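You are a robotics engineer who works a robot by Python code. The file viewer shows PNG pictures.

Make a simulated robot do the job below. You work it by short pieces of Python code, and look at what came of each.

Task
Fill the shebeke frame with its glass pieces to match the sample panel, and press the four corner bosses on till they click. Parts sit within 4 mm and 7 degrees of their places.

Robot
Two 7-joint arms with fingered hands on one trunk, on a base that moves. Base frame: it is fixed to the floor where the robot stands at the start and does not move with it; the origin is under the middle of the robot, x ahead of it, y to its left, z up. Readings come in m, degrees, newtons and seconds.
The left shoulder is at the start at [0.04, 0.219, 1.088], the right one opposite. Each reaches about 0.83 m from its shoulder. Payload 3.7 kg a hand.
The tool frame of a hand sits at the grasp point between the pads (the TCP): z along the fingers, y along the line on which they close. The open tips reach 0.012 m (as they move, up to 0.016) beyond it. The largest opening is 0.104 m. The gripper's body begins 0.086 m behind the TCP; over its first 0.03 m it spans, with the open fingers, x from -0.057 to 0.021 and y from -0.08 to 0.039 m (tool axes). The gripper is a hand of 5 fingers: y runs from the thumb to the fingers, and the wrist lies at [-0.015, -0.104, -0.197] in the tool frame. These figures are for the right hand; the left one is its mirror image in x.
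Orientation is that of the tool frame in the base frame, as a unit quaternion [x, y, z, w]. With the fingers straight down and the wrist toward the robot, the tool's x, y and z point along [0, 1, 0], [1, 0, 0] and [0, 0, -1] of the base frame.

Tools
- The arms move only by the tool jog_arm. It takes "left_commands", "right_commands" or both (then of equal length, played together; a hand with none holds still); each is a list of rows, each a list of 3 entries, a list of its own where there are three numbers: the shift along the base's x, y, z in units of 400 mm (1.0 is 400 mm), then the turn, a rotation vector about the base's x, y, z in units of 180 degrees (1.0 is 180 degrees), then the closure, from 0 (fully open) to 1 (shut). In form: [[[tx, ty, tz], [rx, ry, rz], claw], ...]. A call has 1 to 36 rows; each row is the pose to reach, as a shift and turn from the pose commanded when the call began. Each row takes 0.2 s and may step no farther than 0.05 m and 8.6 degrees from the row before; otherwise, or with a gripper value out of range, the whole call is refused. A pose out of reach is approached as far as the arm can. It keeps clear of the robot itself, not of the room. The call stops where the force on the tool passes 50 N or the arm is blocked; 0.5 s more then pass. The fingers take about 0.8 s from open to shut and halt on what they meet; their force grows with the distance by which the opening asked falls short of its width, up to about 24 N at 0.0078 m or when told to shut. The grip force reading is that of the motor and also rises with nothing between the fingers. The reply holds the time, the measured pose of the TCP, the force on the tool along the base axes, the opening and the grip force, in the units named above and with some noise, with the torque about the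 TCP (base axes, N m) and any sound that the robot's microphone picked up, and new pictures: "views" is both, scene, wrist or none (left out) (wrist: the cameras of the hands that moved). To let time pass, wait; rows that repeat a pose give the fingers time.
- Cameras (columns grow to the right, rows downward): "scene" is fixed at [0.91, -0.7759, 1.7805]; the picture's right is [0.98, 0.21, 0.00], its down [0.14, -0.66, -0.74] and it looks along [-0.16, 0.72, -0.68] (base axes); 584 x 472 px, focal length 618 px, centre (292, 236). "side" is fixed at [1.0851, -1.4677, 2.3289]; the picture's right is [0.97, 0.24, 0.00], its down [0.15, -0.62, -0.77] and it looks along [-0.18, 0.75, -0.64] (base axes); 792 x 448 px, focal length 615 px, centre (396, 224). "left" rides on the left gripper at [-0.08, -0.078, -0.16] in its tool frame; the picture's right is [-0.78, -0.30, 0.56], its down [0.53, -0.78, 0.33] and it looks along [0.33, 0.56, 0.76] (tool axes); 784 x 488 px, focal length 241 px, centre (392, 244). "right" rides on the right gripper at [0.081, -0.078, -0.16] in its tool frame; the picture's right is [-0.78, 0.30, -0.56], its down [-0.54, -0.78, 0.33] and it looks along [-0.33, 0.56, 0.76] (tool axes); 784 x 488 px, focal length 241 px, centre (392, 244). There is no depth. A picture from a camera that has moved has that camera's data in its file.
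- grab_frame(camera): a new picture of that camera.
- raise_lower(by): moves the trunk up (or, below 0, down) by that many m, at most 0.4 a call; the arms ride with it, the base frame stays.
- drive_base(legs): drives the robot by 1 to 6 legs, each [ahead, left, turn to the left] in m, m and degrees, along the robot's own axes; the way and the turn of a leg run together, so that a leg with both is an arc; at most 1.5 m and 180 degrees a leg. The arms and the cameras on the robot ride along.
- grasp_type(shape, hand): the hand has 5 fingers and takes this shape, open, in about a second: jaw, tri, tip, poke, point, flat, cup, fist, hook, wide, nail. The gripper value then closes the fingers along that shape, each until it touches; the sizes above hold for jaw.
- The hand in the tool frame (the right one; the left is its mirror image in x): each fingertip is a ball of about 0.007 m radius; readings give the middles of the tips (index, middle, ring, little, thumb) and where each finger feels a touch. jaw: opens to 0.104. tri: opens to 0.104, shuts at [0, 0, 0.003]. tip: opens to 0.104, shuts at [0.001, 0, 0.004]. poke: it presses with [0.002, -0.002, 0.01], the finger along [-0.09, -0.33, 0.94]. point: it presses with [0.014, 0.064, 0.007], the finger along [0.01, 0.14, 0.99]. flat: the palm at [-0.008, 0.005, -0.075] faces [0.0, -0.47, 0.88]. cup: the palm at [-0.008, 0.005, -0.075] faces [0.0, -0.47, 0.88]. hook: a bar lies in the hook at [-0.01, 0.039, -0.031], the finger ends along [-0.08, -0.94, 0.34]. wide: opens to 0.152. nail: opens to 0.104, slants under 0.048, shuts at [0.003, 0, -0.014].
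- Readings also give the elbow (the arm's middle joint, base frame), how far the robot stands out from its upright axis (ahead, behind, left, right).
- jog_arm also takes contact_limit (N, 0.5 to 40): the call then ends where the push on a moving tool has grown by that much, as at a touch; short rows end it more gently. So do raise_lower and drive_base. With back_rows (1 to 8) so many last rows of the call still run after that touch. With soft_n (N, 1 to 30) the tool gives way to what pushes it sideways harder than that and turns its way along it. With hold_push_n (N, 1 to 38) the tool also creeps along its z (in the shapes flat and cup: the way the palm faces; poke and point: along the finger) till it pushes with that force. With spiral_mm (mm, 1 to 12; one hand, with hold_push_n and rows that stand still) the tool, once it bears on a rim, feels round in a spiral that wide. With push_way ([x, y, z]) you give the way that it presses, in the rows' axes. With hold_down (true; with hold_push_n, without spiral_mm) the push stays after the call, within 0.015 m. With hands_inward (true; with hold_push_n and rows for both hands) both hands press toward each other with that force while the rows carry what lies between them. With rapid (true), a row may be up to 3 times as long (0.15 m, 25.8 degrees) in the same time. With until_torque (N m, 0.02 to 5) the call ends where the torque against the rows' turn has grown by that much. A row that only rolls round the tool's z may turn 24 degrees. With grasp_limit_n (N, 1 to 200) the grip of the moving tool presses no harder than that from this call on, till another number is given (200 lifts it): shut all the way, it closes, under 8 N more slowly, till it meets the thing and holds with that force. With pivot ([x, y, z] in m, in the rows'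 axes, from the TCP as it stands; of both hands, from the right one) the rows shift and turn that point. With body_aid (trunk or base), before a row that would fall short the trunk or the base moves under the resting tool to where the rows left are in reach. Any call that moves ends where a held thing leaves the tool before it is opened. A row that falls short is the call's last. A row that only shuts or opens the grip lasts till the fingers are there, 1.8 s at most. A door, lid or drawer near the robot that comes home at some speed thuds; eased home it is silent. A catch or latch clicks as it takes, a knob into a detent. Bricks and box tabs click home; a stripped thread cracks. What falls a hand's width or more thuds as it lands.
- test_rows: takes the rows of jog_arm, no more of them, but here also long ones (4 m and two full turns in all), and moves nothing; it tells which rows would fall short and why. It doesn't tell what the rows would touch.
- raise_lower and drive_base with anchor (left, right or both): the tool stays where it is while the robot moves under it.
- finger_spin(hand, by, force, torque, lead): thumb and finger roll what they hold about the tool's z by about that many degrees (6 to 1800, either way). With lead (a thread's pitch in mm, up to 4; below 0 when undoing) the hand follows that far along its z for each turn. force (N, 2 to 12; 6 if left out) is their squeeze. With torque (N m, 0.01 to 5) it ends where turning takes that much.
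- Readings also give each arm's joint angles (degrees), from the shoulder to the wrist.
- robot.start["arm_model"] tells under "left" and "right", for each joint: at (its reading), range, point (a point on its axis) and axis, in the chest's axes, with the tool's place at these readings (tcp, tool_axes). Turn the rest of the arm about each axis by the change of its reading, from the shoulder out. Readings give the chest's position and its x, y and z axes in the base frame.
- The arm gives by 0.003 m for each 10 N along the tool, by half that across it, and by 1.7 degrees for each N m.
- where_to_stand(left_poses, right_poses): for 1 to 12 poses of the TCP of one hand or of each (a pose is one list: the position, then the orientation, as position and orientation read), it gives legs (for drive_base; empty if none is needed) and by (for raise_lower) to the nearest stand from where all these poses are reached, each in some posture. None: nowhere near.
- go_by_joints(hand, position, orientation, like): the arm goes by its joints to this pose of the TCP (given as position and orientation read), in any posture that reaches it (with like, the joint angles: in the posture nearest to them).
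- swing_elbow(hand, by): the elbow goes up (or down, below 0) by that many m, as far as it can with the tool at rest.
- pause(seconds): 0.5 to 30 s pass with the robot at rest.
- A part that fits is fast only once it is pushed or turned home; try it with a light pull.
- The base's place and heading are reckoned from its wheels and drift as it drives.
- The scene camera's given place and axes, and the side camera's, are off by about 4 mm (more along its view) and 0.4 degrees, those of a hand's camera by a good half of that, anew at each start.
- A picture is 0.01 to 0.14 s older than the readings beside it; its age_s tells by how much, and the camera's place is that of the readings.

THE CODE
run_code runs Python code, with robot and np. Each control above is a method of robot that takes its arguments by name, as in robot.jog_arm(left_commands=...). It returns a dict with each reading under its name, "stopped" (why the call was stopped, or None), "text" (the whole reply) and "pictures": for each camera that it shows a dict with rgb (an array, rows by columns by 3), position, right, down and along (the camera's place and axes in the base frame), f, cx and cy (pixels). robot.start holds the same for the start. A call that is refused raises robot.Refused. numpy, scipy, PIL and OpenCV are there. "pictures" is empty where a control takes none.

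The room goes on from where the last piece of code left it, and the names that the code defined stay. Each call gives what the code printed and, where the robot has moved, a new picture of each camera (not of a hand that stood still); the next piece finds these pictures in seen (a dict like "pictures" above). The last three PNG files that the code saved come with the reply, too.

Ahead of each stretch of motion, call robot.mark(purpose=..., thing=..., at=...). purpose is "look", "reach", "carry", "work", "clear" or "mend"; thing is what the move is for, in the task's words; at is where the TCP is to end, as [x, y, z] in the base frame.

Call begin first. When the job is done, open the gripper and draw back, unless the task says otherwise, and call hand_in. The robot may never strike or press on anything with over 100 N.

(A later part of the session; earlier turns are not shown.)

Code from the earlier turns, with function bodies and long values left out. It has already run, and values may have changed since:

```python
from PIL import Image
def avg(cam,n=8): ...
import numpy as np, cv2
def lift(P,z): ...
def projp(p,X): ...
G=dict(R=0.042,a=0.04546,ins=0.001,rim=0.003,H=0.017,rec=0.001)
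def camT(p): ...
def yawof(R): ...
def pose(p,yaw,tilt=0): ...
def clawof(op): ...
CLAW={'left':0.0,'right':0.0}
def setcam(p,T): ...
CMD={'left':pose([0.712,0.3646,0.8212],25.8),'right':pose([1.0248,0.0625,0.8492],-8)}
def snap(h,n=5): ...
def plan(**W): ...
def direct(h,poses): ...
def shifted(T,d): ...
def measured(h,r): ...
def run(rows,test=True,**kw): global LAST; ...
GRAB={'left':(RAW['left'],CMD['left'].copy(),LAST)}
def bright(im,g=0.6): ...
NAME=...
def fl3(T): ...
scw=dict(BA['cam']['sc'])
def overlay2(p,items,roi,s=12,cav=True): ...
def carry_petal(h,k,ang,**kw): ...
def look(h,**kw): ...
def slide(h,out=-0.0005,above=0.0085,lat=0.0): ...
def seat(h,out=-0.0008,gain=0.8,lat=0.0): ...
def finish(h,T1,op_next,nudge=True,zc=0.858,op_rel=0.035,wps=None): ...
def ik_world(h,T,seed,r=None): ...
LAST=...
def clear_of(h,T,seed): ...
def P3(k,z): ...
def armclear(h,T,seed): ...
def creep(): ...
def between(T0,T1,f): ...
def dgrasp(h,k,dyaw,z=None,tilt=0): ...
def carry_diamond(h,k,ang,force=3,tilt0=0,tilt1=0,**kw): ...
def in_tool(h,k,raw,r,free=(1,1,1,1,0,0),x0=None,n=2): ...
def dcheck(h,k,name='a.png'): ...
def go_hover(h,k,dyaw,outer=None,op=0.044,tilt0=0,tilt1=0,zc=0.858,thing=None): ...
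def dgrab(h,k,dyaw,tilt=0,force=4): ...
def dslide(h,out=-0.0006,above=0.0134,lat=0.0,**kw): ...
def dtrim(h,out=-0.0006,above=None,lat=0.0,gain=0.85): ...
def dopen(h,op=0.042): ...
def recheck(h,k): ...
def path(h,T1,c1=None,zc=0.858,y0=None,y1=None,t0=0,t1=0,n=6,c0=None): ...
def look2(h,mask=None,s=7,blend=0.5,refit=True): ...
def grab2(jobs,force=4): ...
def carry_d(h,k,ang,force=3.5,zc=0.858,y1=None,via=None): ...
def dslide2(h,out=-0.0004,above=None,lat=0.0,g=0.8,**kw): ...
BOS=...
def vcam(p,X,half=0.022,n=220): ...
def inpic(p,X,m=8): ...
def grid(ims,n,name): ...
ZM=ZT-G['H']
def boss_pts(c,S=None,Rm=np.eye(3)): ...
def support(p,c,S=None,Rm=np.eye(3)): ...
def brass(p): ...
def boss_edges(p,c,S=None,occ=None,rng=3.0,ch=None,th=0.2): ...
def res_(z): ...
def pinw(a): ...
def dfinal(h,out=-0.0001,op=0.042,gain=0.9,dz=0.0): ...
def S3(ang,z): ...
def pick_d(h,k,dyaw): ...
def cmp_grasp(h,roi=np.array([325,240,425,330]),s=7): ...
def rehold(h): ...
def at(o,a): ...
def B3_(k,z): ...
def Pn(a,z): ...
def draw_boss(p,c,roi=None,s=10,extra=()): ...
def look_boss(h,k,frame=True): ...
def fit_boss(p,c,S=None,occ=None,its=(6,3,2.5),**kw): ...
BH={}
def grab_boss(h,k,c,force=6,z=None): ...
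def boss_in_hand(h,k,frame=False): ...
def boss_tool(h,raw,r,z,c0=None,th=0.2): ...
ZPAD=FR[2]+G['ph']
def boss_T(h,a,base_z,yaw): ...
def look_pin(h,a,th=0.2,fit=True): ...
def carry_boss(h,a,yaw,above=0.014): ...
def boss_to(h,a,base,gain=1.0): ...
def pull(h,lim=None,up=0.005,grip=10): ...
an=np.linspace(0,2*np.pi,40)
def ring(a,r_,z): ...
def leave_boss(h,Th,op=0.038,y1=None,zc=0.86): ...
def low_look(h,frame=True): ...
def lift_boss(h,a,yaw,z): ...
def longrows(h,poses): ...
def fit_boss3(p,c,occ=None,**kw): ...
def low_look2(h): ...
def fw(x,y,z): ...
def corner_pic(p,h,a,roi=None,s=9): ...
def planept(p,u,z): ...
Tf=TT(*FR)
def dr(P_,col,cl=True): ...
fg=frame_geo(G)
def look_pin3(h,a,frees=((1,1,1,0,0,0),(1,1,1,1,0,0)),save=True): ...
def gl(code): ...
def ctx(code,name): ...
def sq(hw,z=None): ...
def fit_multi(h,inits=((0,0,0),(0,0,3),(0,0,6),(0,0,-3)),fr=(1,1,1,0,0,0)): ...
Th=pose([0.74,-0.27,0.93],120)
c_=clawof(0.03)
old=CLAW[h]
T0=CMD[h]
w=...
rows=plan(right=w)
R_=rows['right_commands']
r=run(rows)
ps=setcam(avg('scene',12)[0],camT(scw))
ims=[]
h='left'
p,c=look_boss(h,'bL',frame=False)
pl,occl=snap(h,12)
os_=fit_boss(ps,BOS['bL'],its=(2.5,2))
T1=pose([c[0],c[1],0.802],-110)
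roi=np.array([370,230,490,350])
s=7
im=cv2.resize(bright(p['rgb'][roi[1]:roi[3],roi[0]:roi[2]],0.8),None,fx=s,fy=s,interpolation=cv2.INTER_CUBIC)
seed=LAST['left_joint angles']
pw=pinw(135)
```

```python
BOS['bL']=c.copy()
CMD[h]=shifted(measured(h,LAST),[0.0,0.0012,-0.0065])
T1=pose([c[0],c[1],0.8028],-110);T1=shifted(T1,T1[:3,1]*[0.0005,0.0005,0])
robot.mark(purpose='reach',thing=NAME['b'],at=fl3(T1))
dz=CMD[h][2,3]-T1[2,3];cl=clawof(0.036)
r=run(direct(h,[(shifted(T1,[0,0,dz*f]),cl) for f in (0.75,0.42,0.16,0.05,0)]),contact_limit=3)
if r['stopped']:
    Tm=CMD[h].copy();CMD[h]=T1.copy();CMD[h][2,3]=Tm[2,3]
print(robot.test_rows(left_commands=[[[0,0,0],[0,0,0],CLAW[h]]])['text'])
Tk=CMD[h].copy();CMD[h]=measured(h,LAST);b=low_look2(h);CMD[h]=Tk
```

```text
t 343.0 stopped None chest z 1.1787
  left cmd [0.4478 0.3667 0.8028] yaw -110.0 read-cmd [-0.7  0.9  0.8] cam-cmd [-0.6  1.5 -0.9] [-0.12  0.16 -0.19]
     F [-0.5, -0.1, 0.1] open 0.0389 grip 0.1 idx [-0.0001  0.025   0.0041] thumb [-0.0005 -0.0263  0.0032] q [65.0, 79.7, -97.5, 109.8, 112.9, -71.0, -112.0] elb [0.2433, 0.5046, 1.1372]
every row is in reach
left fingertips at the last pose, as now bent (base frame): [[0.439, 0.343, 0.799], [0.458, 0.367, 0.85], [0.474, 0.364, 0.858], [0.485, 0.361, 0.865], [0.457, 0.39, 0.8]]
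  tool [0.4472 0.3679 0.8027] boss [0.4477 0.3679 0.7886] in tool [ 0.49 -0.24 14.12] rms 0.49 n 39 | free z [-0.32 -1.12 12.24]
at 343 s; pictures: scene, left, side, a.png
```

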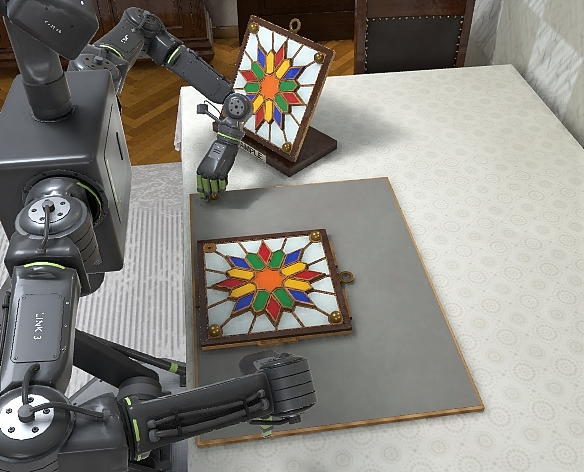

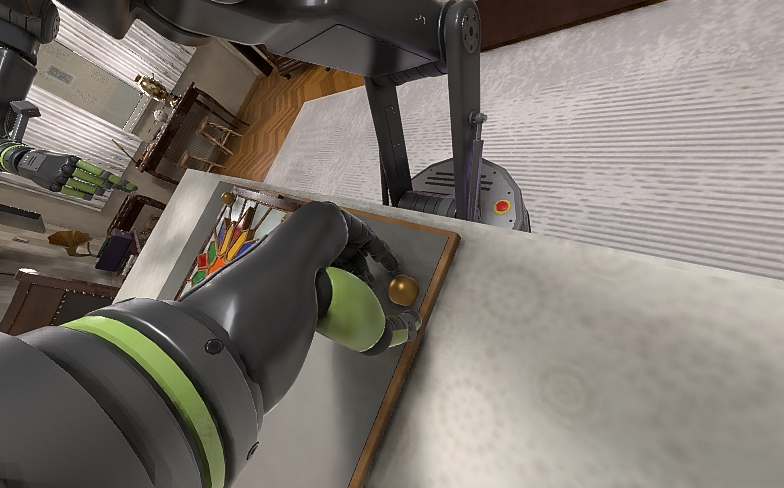

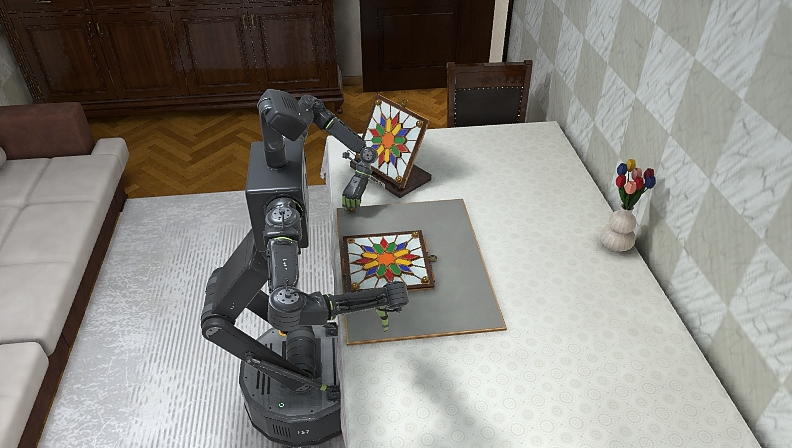

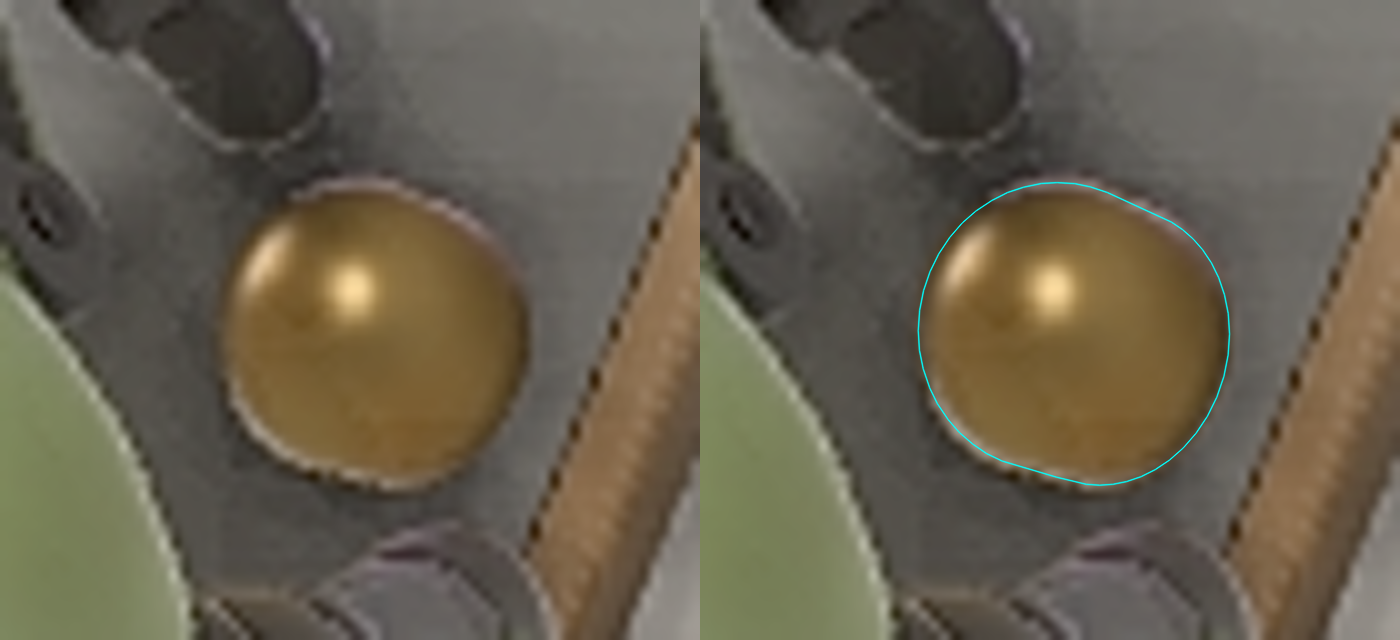

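```python
r=run(direct(h,[(CMD[h],1.0)]),grasp_limit_n=6)
BH[h]=np.r_[b[:2],0.0141];GRAB[h]=(avg(h,12)[0],CMD[h].copy(),LAST)
o=boss_tool(h,GRAB[h][0],LAST,0.0141);print(np.round(o[0]*1000,2),o[1:3]);Image.fromarray(o[3]).save('b.png')
```

```text
t 344.3 stopped None chest z 1.1787
  left cmd [0.4478 0.3667 0.8028] yaw -110.0 read-cmd [-2.4  0.1  0.7] cam-cmd [-2.   0.8 -0.7] [-0.09  0.12 -0.2 ]
     F [0.2, -0.1, 0.4] open 0.0205 grip 6.2 idx [0.0004 0.0162 0.0038] thumb [-0.0001 -0.0179  0.0029] q [64.9, 79.8, -97.5, 109.9, 112.9, -71.0, -112.0] elb [0.2433, 0.5046, 1.1372]
  > left_touch: [[-0.0005, 0.0111, 0.0029], -, -, -, [0.0005, -0.0119, 0.0026]]
[ 1.18 -0.1  14.1 ] (0.5140695260358358, 23)
at 344 s; pictures: scene, left, side, b.png
```

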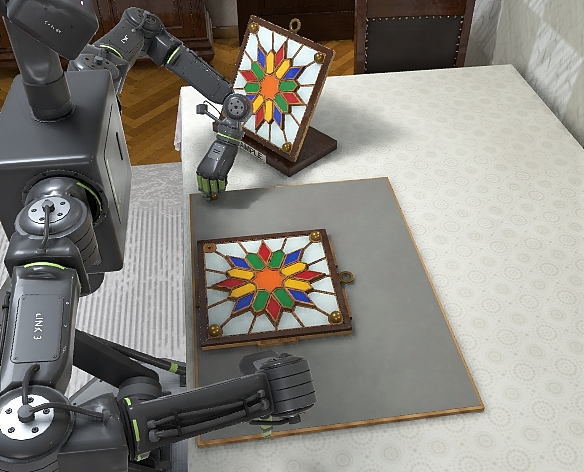

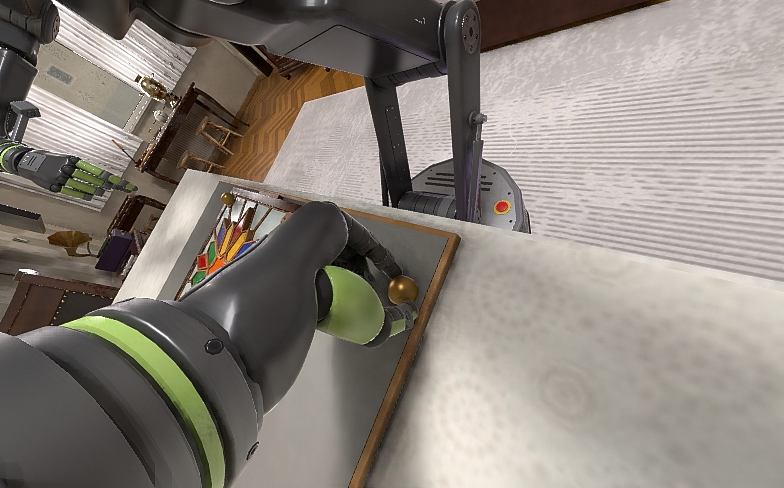

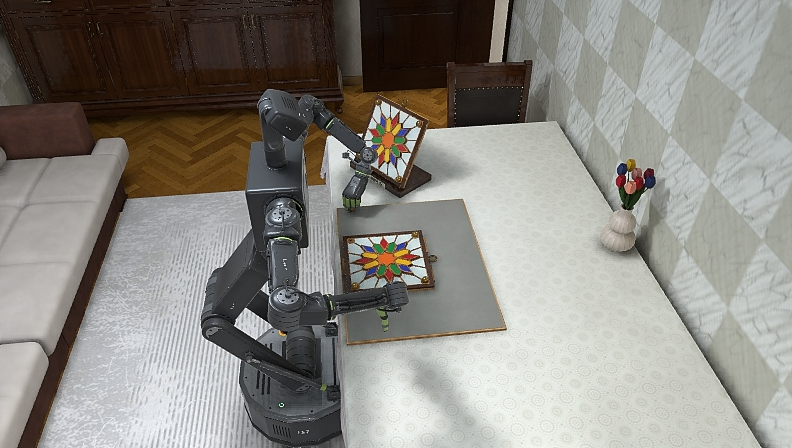

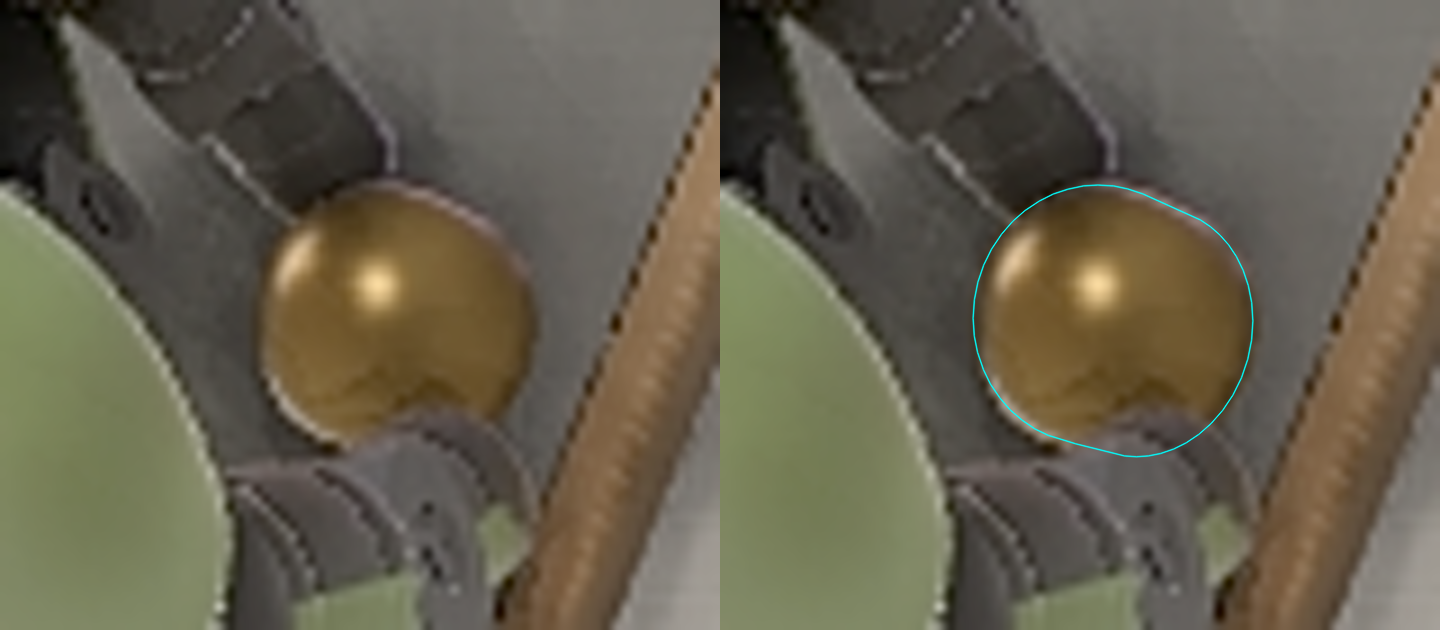

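```python
a=135
ok=lift_boss(h,a,-170,0.0141);print(ok)
if ok:
    print(robot.test_rows(left_commands=[[[0,0,0],[0,0,0],1]])['text'])
    try: o=carry_boss(h,a,-170,above=0.015)
    except Exception as e: print('exc',e)
    print(robot.test_rows(left_commands=[[[0,0,0],[0,0,0],1]])['text'])
```

```text
closed on [ 1.18 -0.1  14.1 ]
t 345.4 stopped None chest z 1.1787
  left cmd [0.4478 0.3667 0.8148] yaw -110.0 read-cmd [ 0.1 -0.8  0.9] cam-cmd [-1.1  1.2  0.2] [-0.05  0.18 -0.08]
     F [-0.6, -0.4, -0.2] open 0.0191 grip 6.4 idx [0.0004 0.0162 0.0038] thumb [-0.0001 -0.0179  0.0029] q [65.9, 80.9, -96.4, 111.3, 113.3, -72.6, -110.9] elb [0.2383, 0.5041, 1.144]
  > left_touch: [[-0.0007, 0.0107, 0.0029], -, -, -, [-0.0001, -0.0115, 0.0039]]
  in hand [ 1.18 -0.1  14.1 ] -> [ 1.37  0.02 14.1 ] (0.4121262735732437, 23)
True
every row is in reach
left fingertips at the last pose, as now bent (base frame): [[0.442, 0.351, 0.811], [0.456, 0.366, 0.873], [0.473, 0.363, 0.879], [0.484, 0.36, 0.885], [0.454, 0.383, 0.812]]
t 349.1 stopped None chest z 1.18
  left cmd [0.5023 0.1713 0.8347] yaw -170.0 read-cmd [ 1.  -0.8 -0.5] cam-cmd [ 1.1  1.1 -2.4] [-0.07 -0.12 -0.15]
     F [-0.8, 0.0, -0.2] open 0.0191 grip 5.9 idx [0.0004 0.0162 0.0038] thumb [-0.0001 -0.0179  0.0029] q [70.9, 33.8, -98.6, 117.2, 102.5, -90.5, -106.5] elb [0.4764, 0.4312, 1.0795]
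  > left_touch: [[-0.0005, 0.0109, 0.0029], -, -, -, [-0.0006, -0.012, 0.0039]]
  frame seen off by [ 0.14 -1.77  1.28] [0.14 0.28 1.02] rms 6.2
exc frame fit is poor
every row is in reach
left fingertips at the last pose, as now bent (base frame): [[0.487, 0.168, 0.831], [0.506, 0.163, 0.894], [0.512, 0.147, 0.9], [0.515, 0.135, 0.906], [0.52, 0.174, 0.832]]
at 349 s; pictures: scene, right, left, side, b.png, bad.png
```

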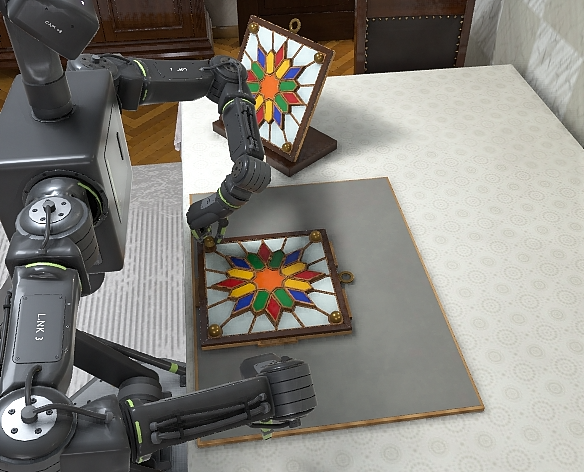

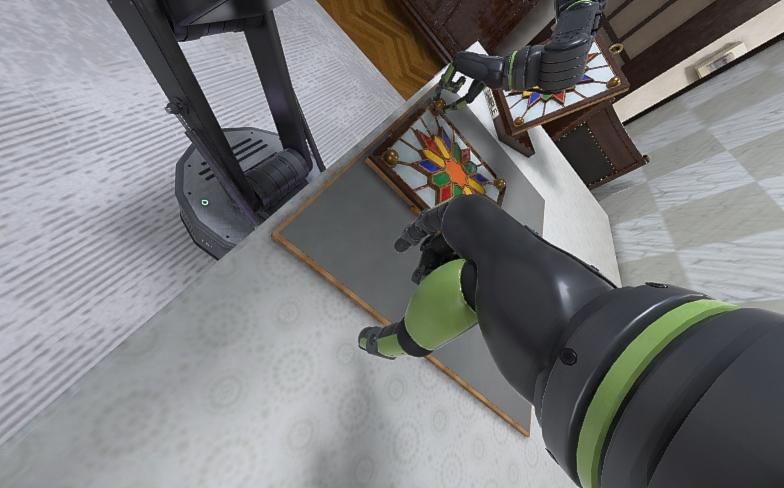

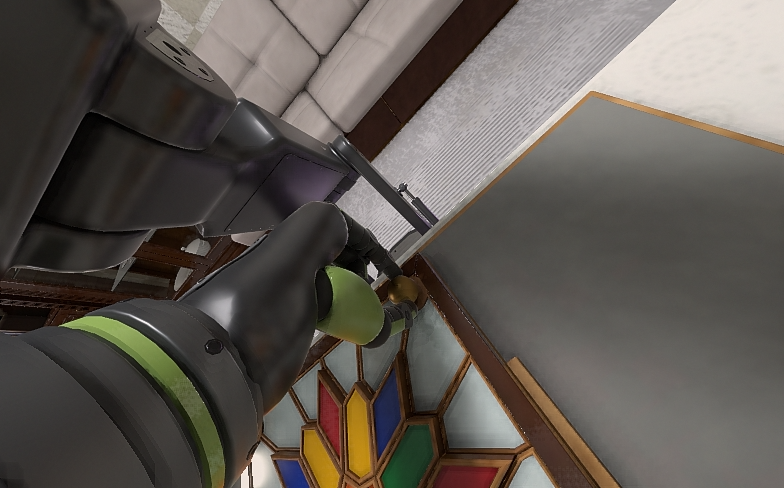

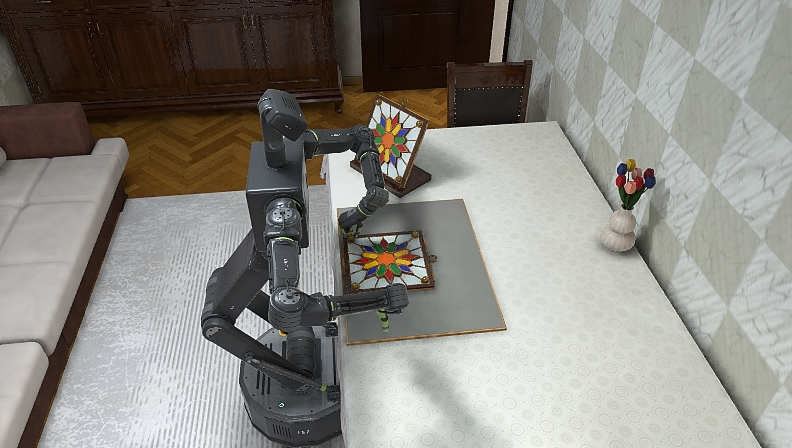

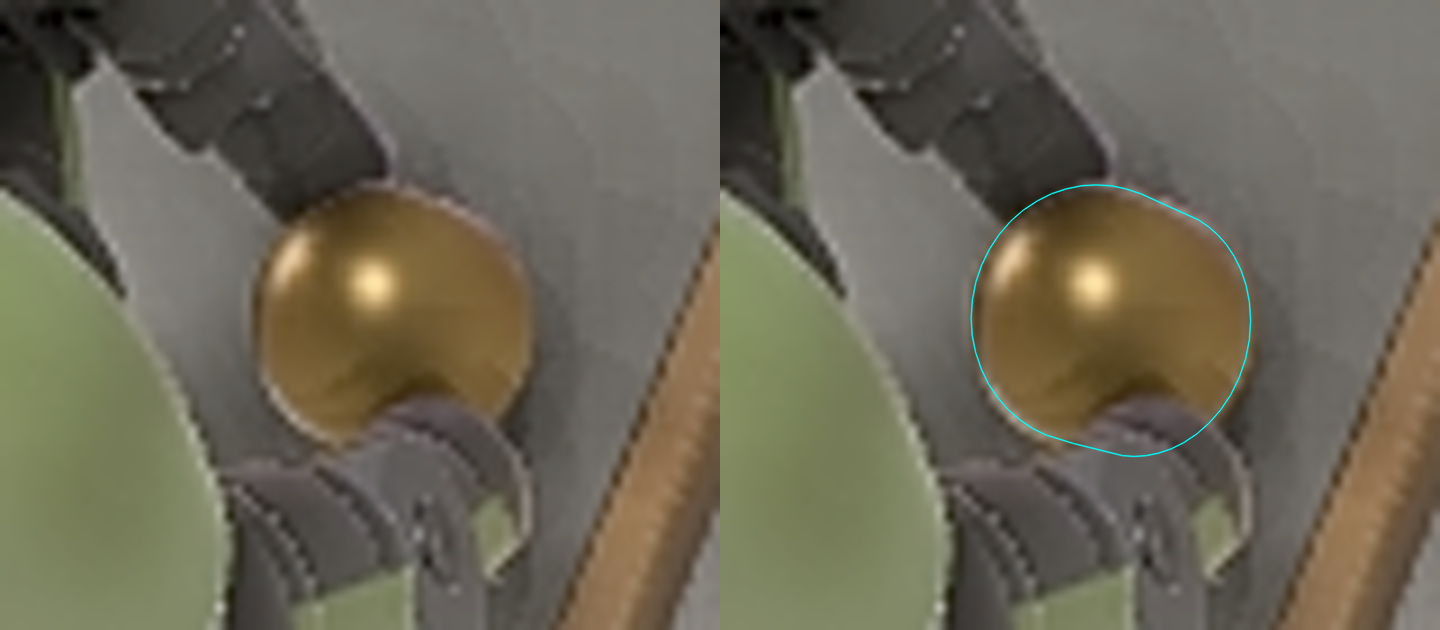

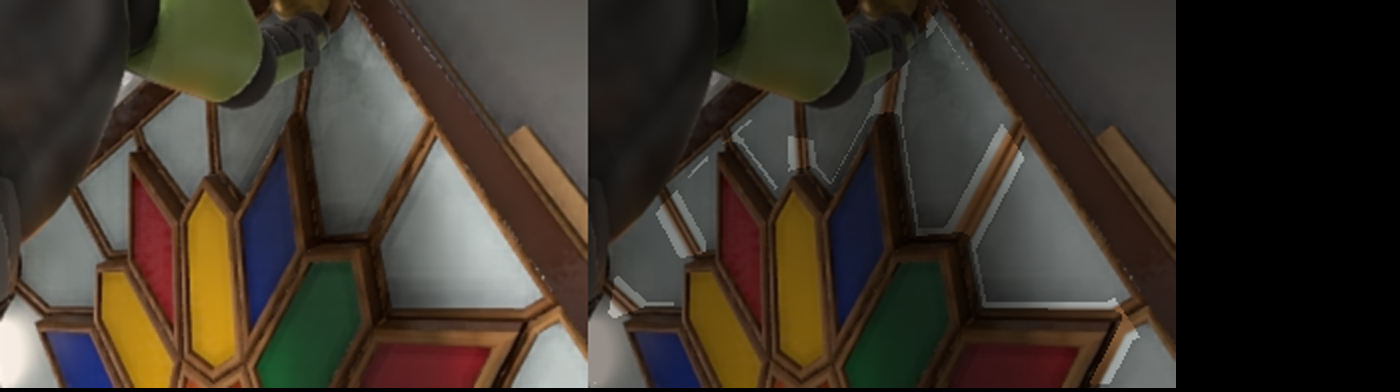

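```python
BH[h]=np.array([0.0010,0.0,0.0141])
O=look_pin3(h,a,frees=((1,1,1,0,0,0),(1,1,1,1,0,0),(1,1,1,1,1,1)))
p=O[0][1];roi=np.array([240,240,560,488]);s=4
im=cv2.resize(bright(p['rgb'][roi[1]:roi[3],roi[0]:roi[2]],0.6),None,fx=s,fy=s,interpolation=cv2.INTER_CUBIC)
dr(sq(G['ho'],ZPAD),(255,0,255));dr(sq(G['hi'],ZPAD),(255,0,255))
for P_ in fg[1]: dr(lift(P_,0)@Tf[:3,:3].T+Tf[:3,3],(255,0,0))
Image.fromarray(im).save('b.png')
ps=setcam(avg('scene',16)[0],camT(scw));cb=(O[0][0]@np.r_[BH[h],1])[:3]
u=projp(ps,pinw(a))[0].astype(int)
Image.fromarray(draw_boss(ps,cb,roi=np.array([u[0]-18,u[1]-26,u[0]+18,u[1]+12]),s=18,extra=[ring(a,G['pr'],ZPAD),ring(a,0.004,ZPAD)])).save('c.png')
```

```text
(1, 1, 1, 0, 0, 0) frame off [-0.17 -1.87  1.91] 0.0 rms 6.3 base - pad [ 0.15  2.23 13.09]
   (1, 1, 1, 1, 0, 0) frame off [-0.17 -1.81  1.91] 0.03 rms 6.2 base - pad [ 0.19  2.24 13.1 ]
   (1, 1, 1, 1, 1, 1) frame off [-0.09 -1.8   1.7 ] 0.06 rms 6.1 base - pad [ 0.1   2.33 12.73]
at 349 s; pictures: a.png, b.png, c.png
```

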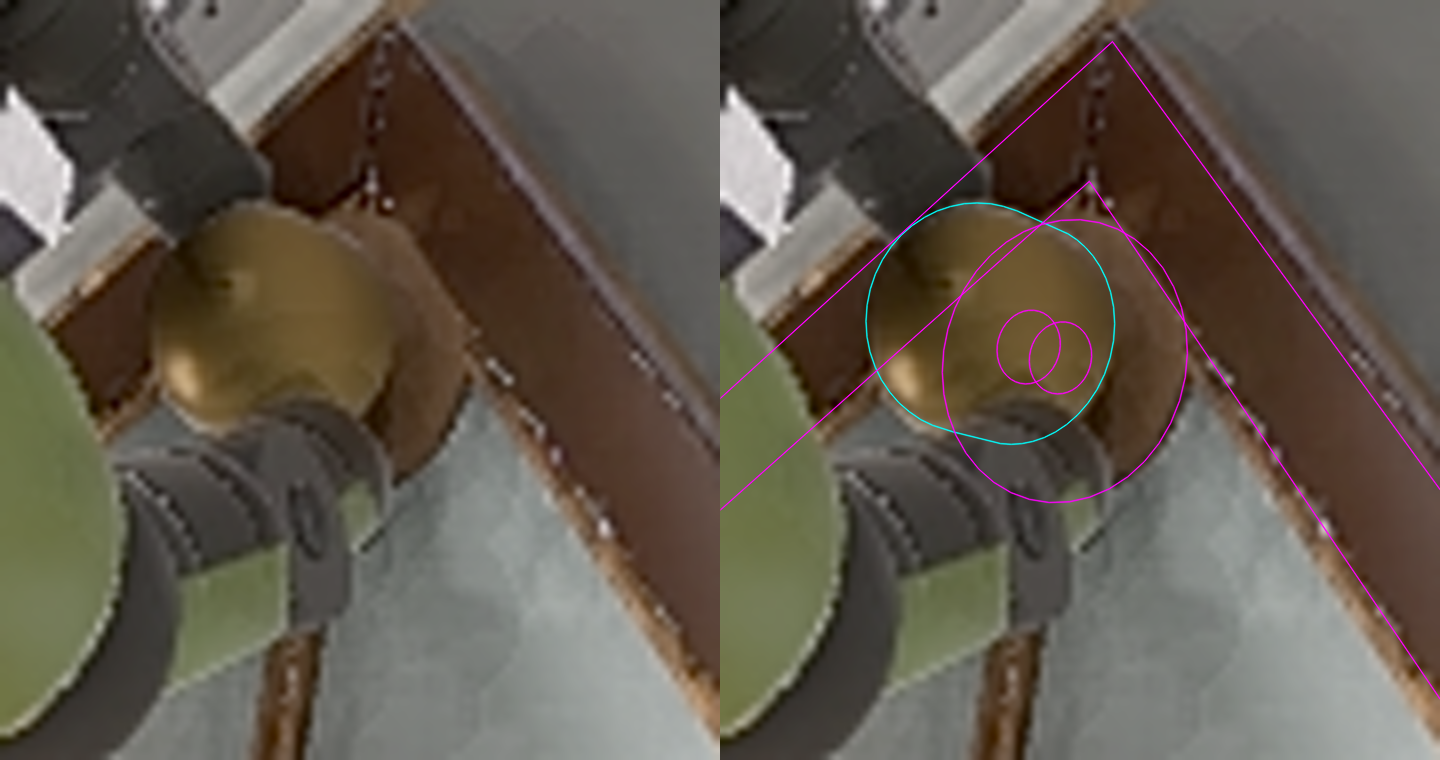

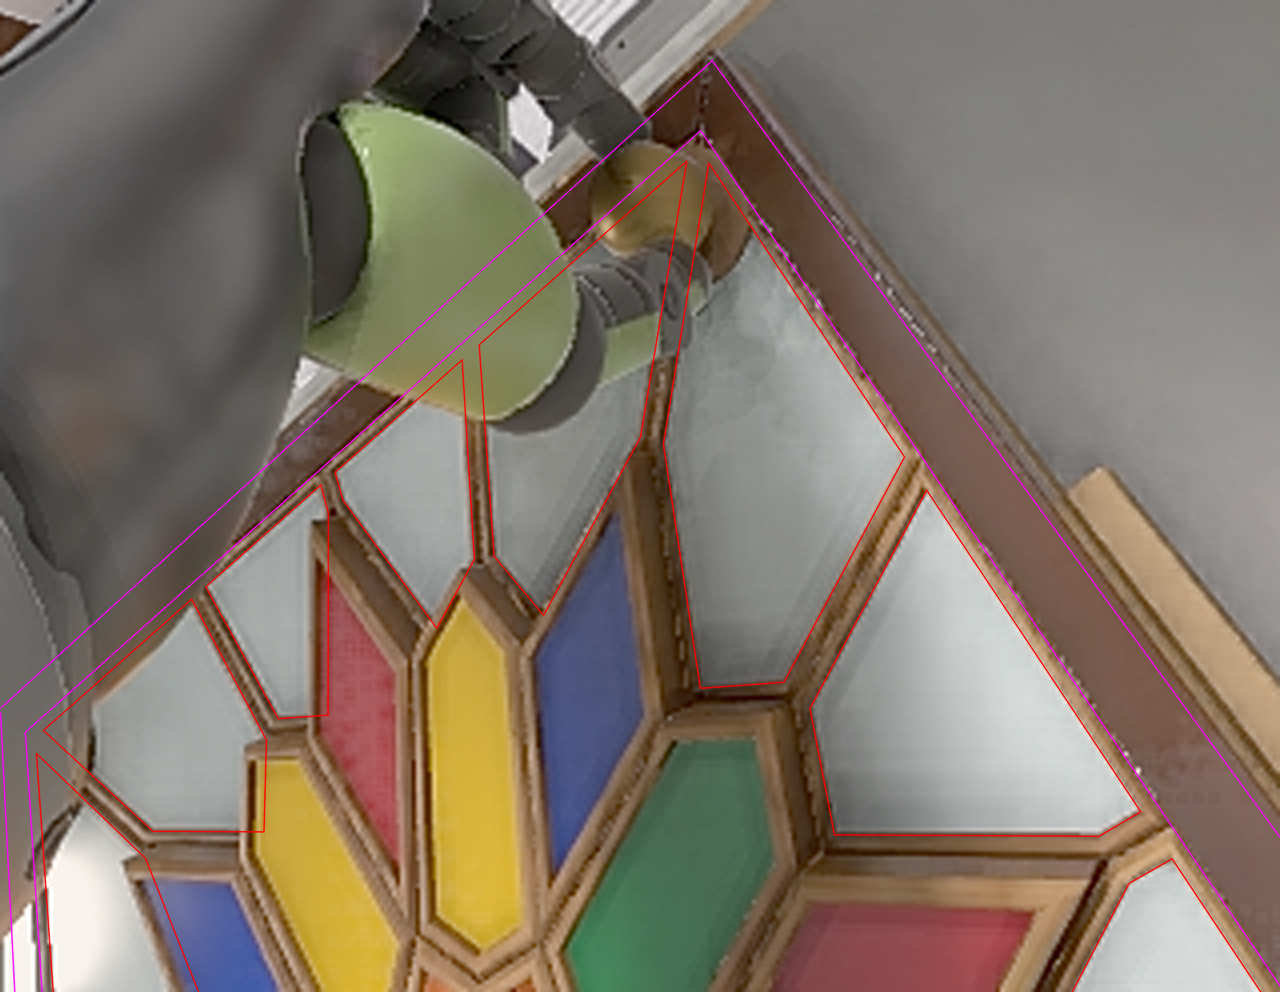

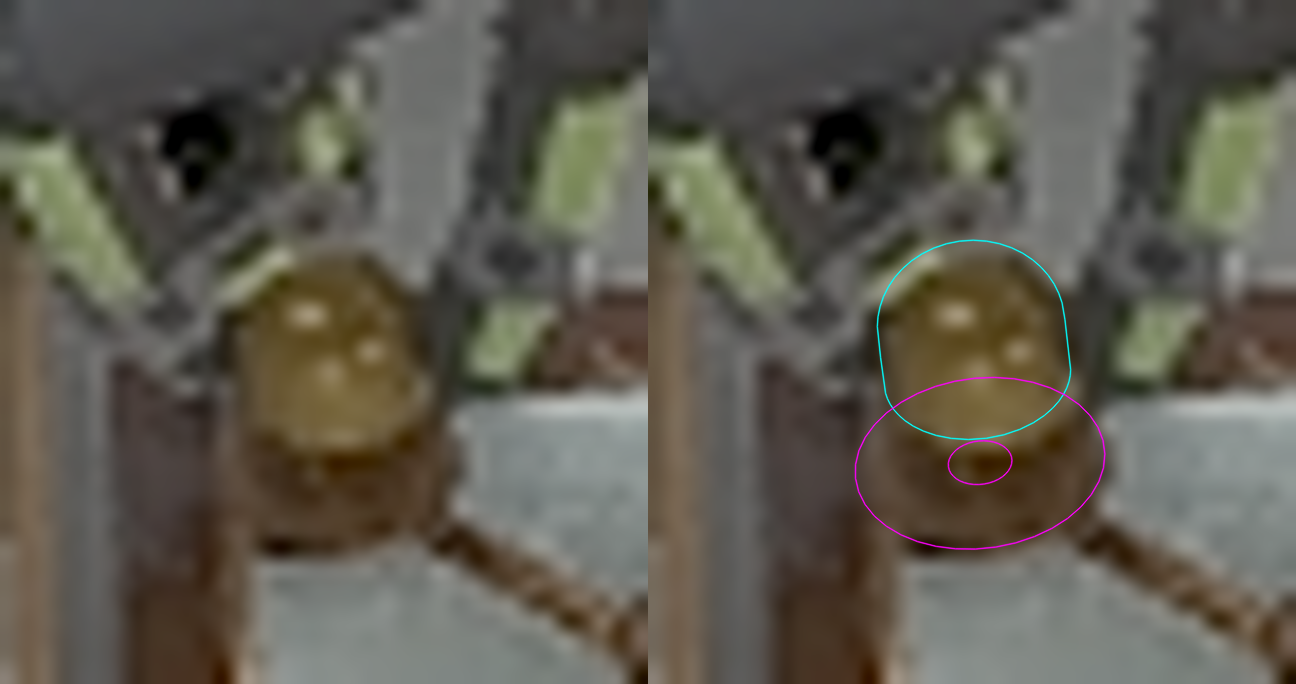

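```python
CMD[h][:3,3]=O[0][0][:3,3]
T0=CMD[h].copy();T1=boss_to(h,a,0.0085,gain=0.9);print(np.round((T1[:3,3]-T0[:3,3])*1000,2))
robot.mark(purpose='carry',thing=NAME['b'],at=fl3(boss_to(h,a,0.0)))
r=run(direct(h,[(shifted(T1,[0,0,0.002]),1),(T1,1)]),contact_limit=3.0)
if r['stopped']:
    Tm=CMD[h].copy();CMD[h]=T1.copy();CMD[h][2,3]=Tm[2,3]
O=look_pin3(h,a,frees=((1,1,1,0,0,0),(1,1,1,1,1,1)))
ps=setcam(avg('scene',16)[0],camT(scw));cb=(O[0][0]@np.r_[BH[h],1])[:3]
Image.fromarray(draw_boss(ps,cb,roi=np.array([u[0]-18,u[1]-26,u[0]+18,u[1]+12]),s=18,extra=[ring(a,G['pr'],ZPAD),ring(a,0.004,ZPAD)])).save('c.png')
```

```text
[-0.12 -2.02 -4.59]
t 349.8 stopped None chest z 1.18
  left cmd [0.5024 0.1712 0.8282] yaw -170.0 read-cmd [ 1.1 -0.9  3.5] cam-cmd [-0.2 -1.1  3.6] [-0.1  -0.04 -0.31]
     F [0.5, 0.5, -0.3] open 0.0191 grip 6.2 idx [0.0004 0.0162 0.0038] thumb [-0.0001 -0.0179  0.0029] q [70.5, 33.5, -98.8, 117.2, 102.1, -90.2, -106.3] elb [0.4778, 0.4292, 1.0753]
  > left_touch: [[-0.0004, 0.0112, 0.0033], -, -, -, [-0.0001, -0.0116, 0.0038]]
   (1, 1, 1, 0, 0, 0) frame off [ 0.71 -0.18 -1.36] 0.0 rms 6.7 base - pad [-0.7   0.39  9.86]
   (1, 1, 1, 1, 1, 1) frame off [ 0.93 -0.61 -2.24] -0.04 rms 6.6 base - pad [-1.02  0.67 10.25]
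at 350 s; pictures: scene, side, a.png, c.png
```

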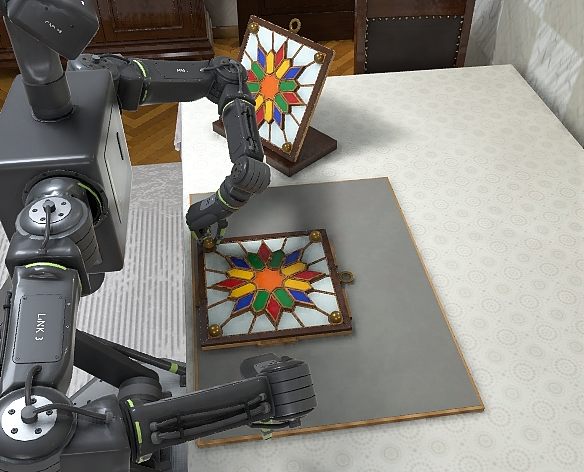

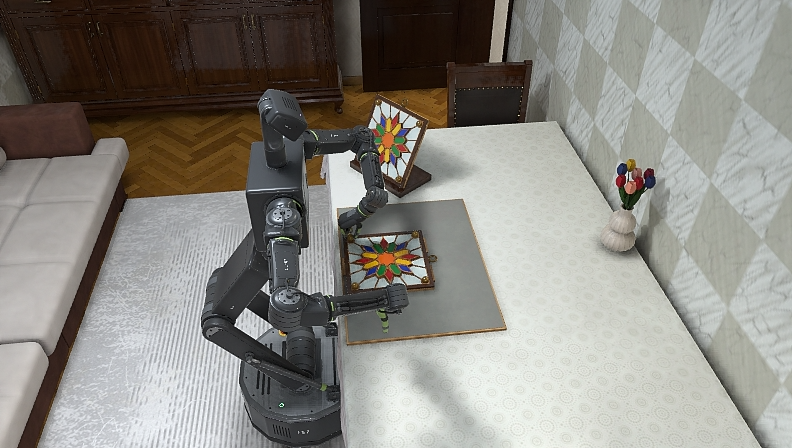

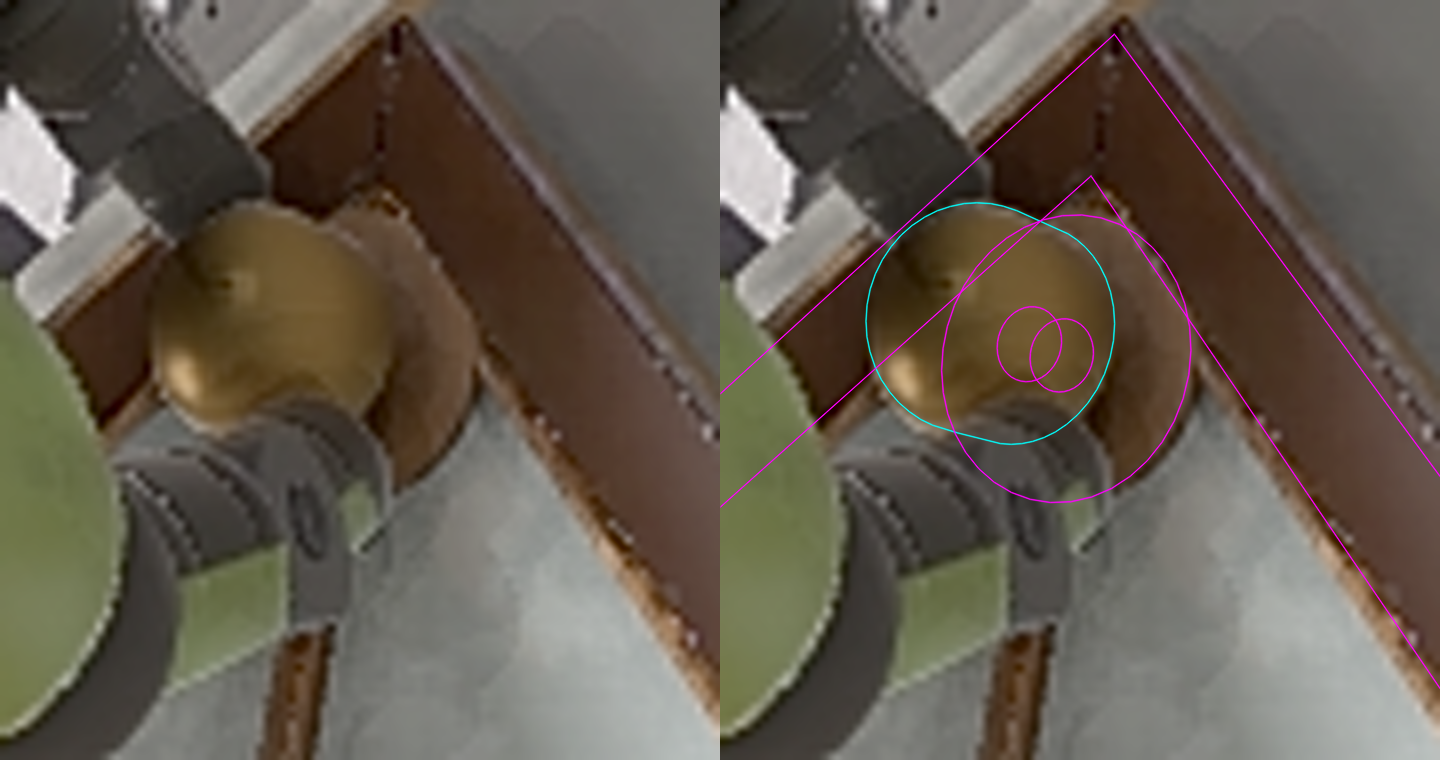

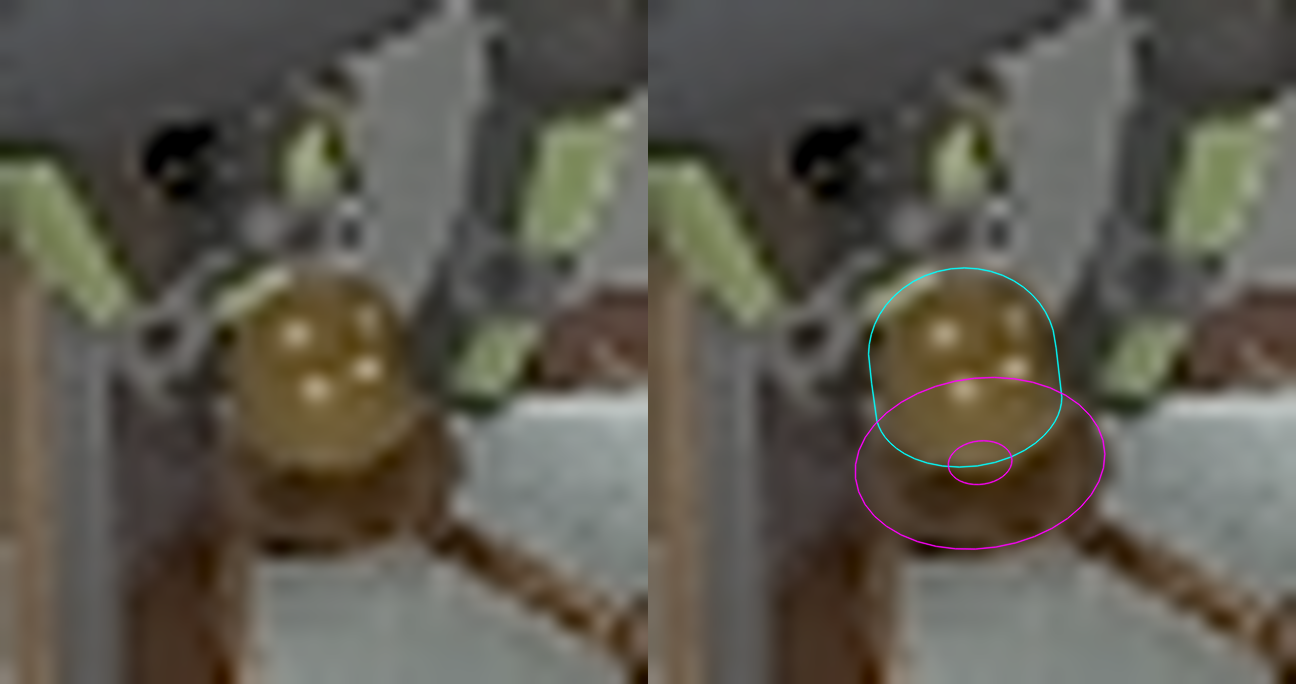

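```python
CMD[h][:3,3]=O[0][0][:3,3]
T0=CMD[h].copy();T1=boss_to(h,a,0.0,gain=0.8);print(np.round((T1[:3,3]-T0[:3,3])*1000,2))
zs=list(np.arange(0.0085,-0.0015,-0.0014))
r=run(direct(h,[(shifted(T1,[0,0,z]),1) for z in zs]),contact_limit=2.5)
if r['stopped']:
    Tm=CMD[h].copy();CMD[h]=T1.copy();CMD[h][2,3]=Tm[2,3]
print(r['stopped'],[l for l in r['text'].split('\n') if 'heard' in l],'right F',r['right_ft_force'])
O=look_pin3(h,a,frees=((1,1,1,0,0,0),(1,1,1,1,1,1)))
ps=setcam(avg('scene',16)[0],camT(scw))
Image.fromarray(draw_boss(ps,np.r_[pinw(a)[:2],ZPAD],roi=np.array([u[0]-18,u[1]-26,u[0]+18,u[1]+12]),s=18,extra=[ring(a,G['pr'],ZPAD)])).save('c.png')
```

```text
[ 0.56 -0.33 -9.86]
t 352.0 stopped stopped in row 8 (left hand): the force on the tool changed by as much as was asked; the commanded pose now lies on the row's line, as far along as the tool got chest z 1.18
  left cmd [0.5031 0.1697 0.8212] yaw -170.1 read-cmd [ 0.7 -0.4  0.8] cam-cmd [-0.7  0.4 -0.8] [ 0.01  0.02 -0.07]
     F [-0.3, 0.6, 1.8] open 0.019 grip 6.1 idx [0.0004 0.0162 0.0038] thumb [-0.0001 -0.0179  0.0029] q [69.4, 33.2, -99.4, 116.2, 100.8, -89.7, -107.0] elb [0.478, 0.4271, 1.0724]
  > left_touch: [[-0.0001, 0.0114, 0.0022], -, -, -, [-0.0004, -0.0118, 0.0033]]
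  > stopped in row 8 (left hand): the force on the tool changed by as much as was asked; the commanded pose now lies on the row's line, as far along as the tool got
stopped in row 8 (left hand): the force on the tool changed by as much as was asked; the commanded pose now lies on the row's line, as far along as the tool got [] right F [0.3, -0.2, -0.3]
   (1, 1, 1, 0, 0, 0) frame off [ 0.58 -0.03  2.1 ] 0.0 rms 6.3 base - pad [-0.7   0.1  -0.57]
   (1, 1, 1, 1, 1, 1) frame off [ 0.9  -0.15  1.36] 0.11 rms 6.7 base - pad [-0.89  0.51 -0.33]
at 352 s; pictures: scene, left, side, a.png, c.png
```

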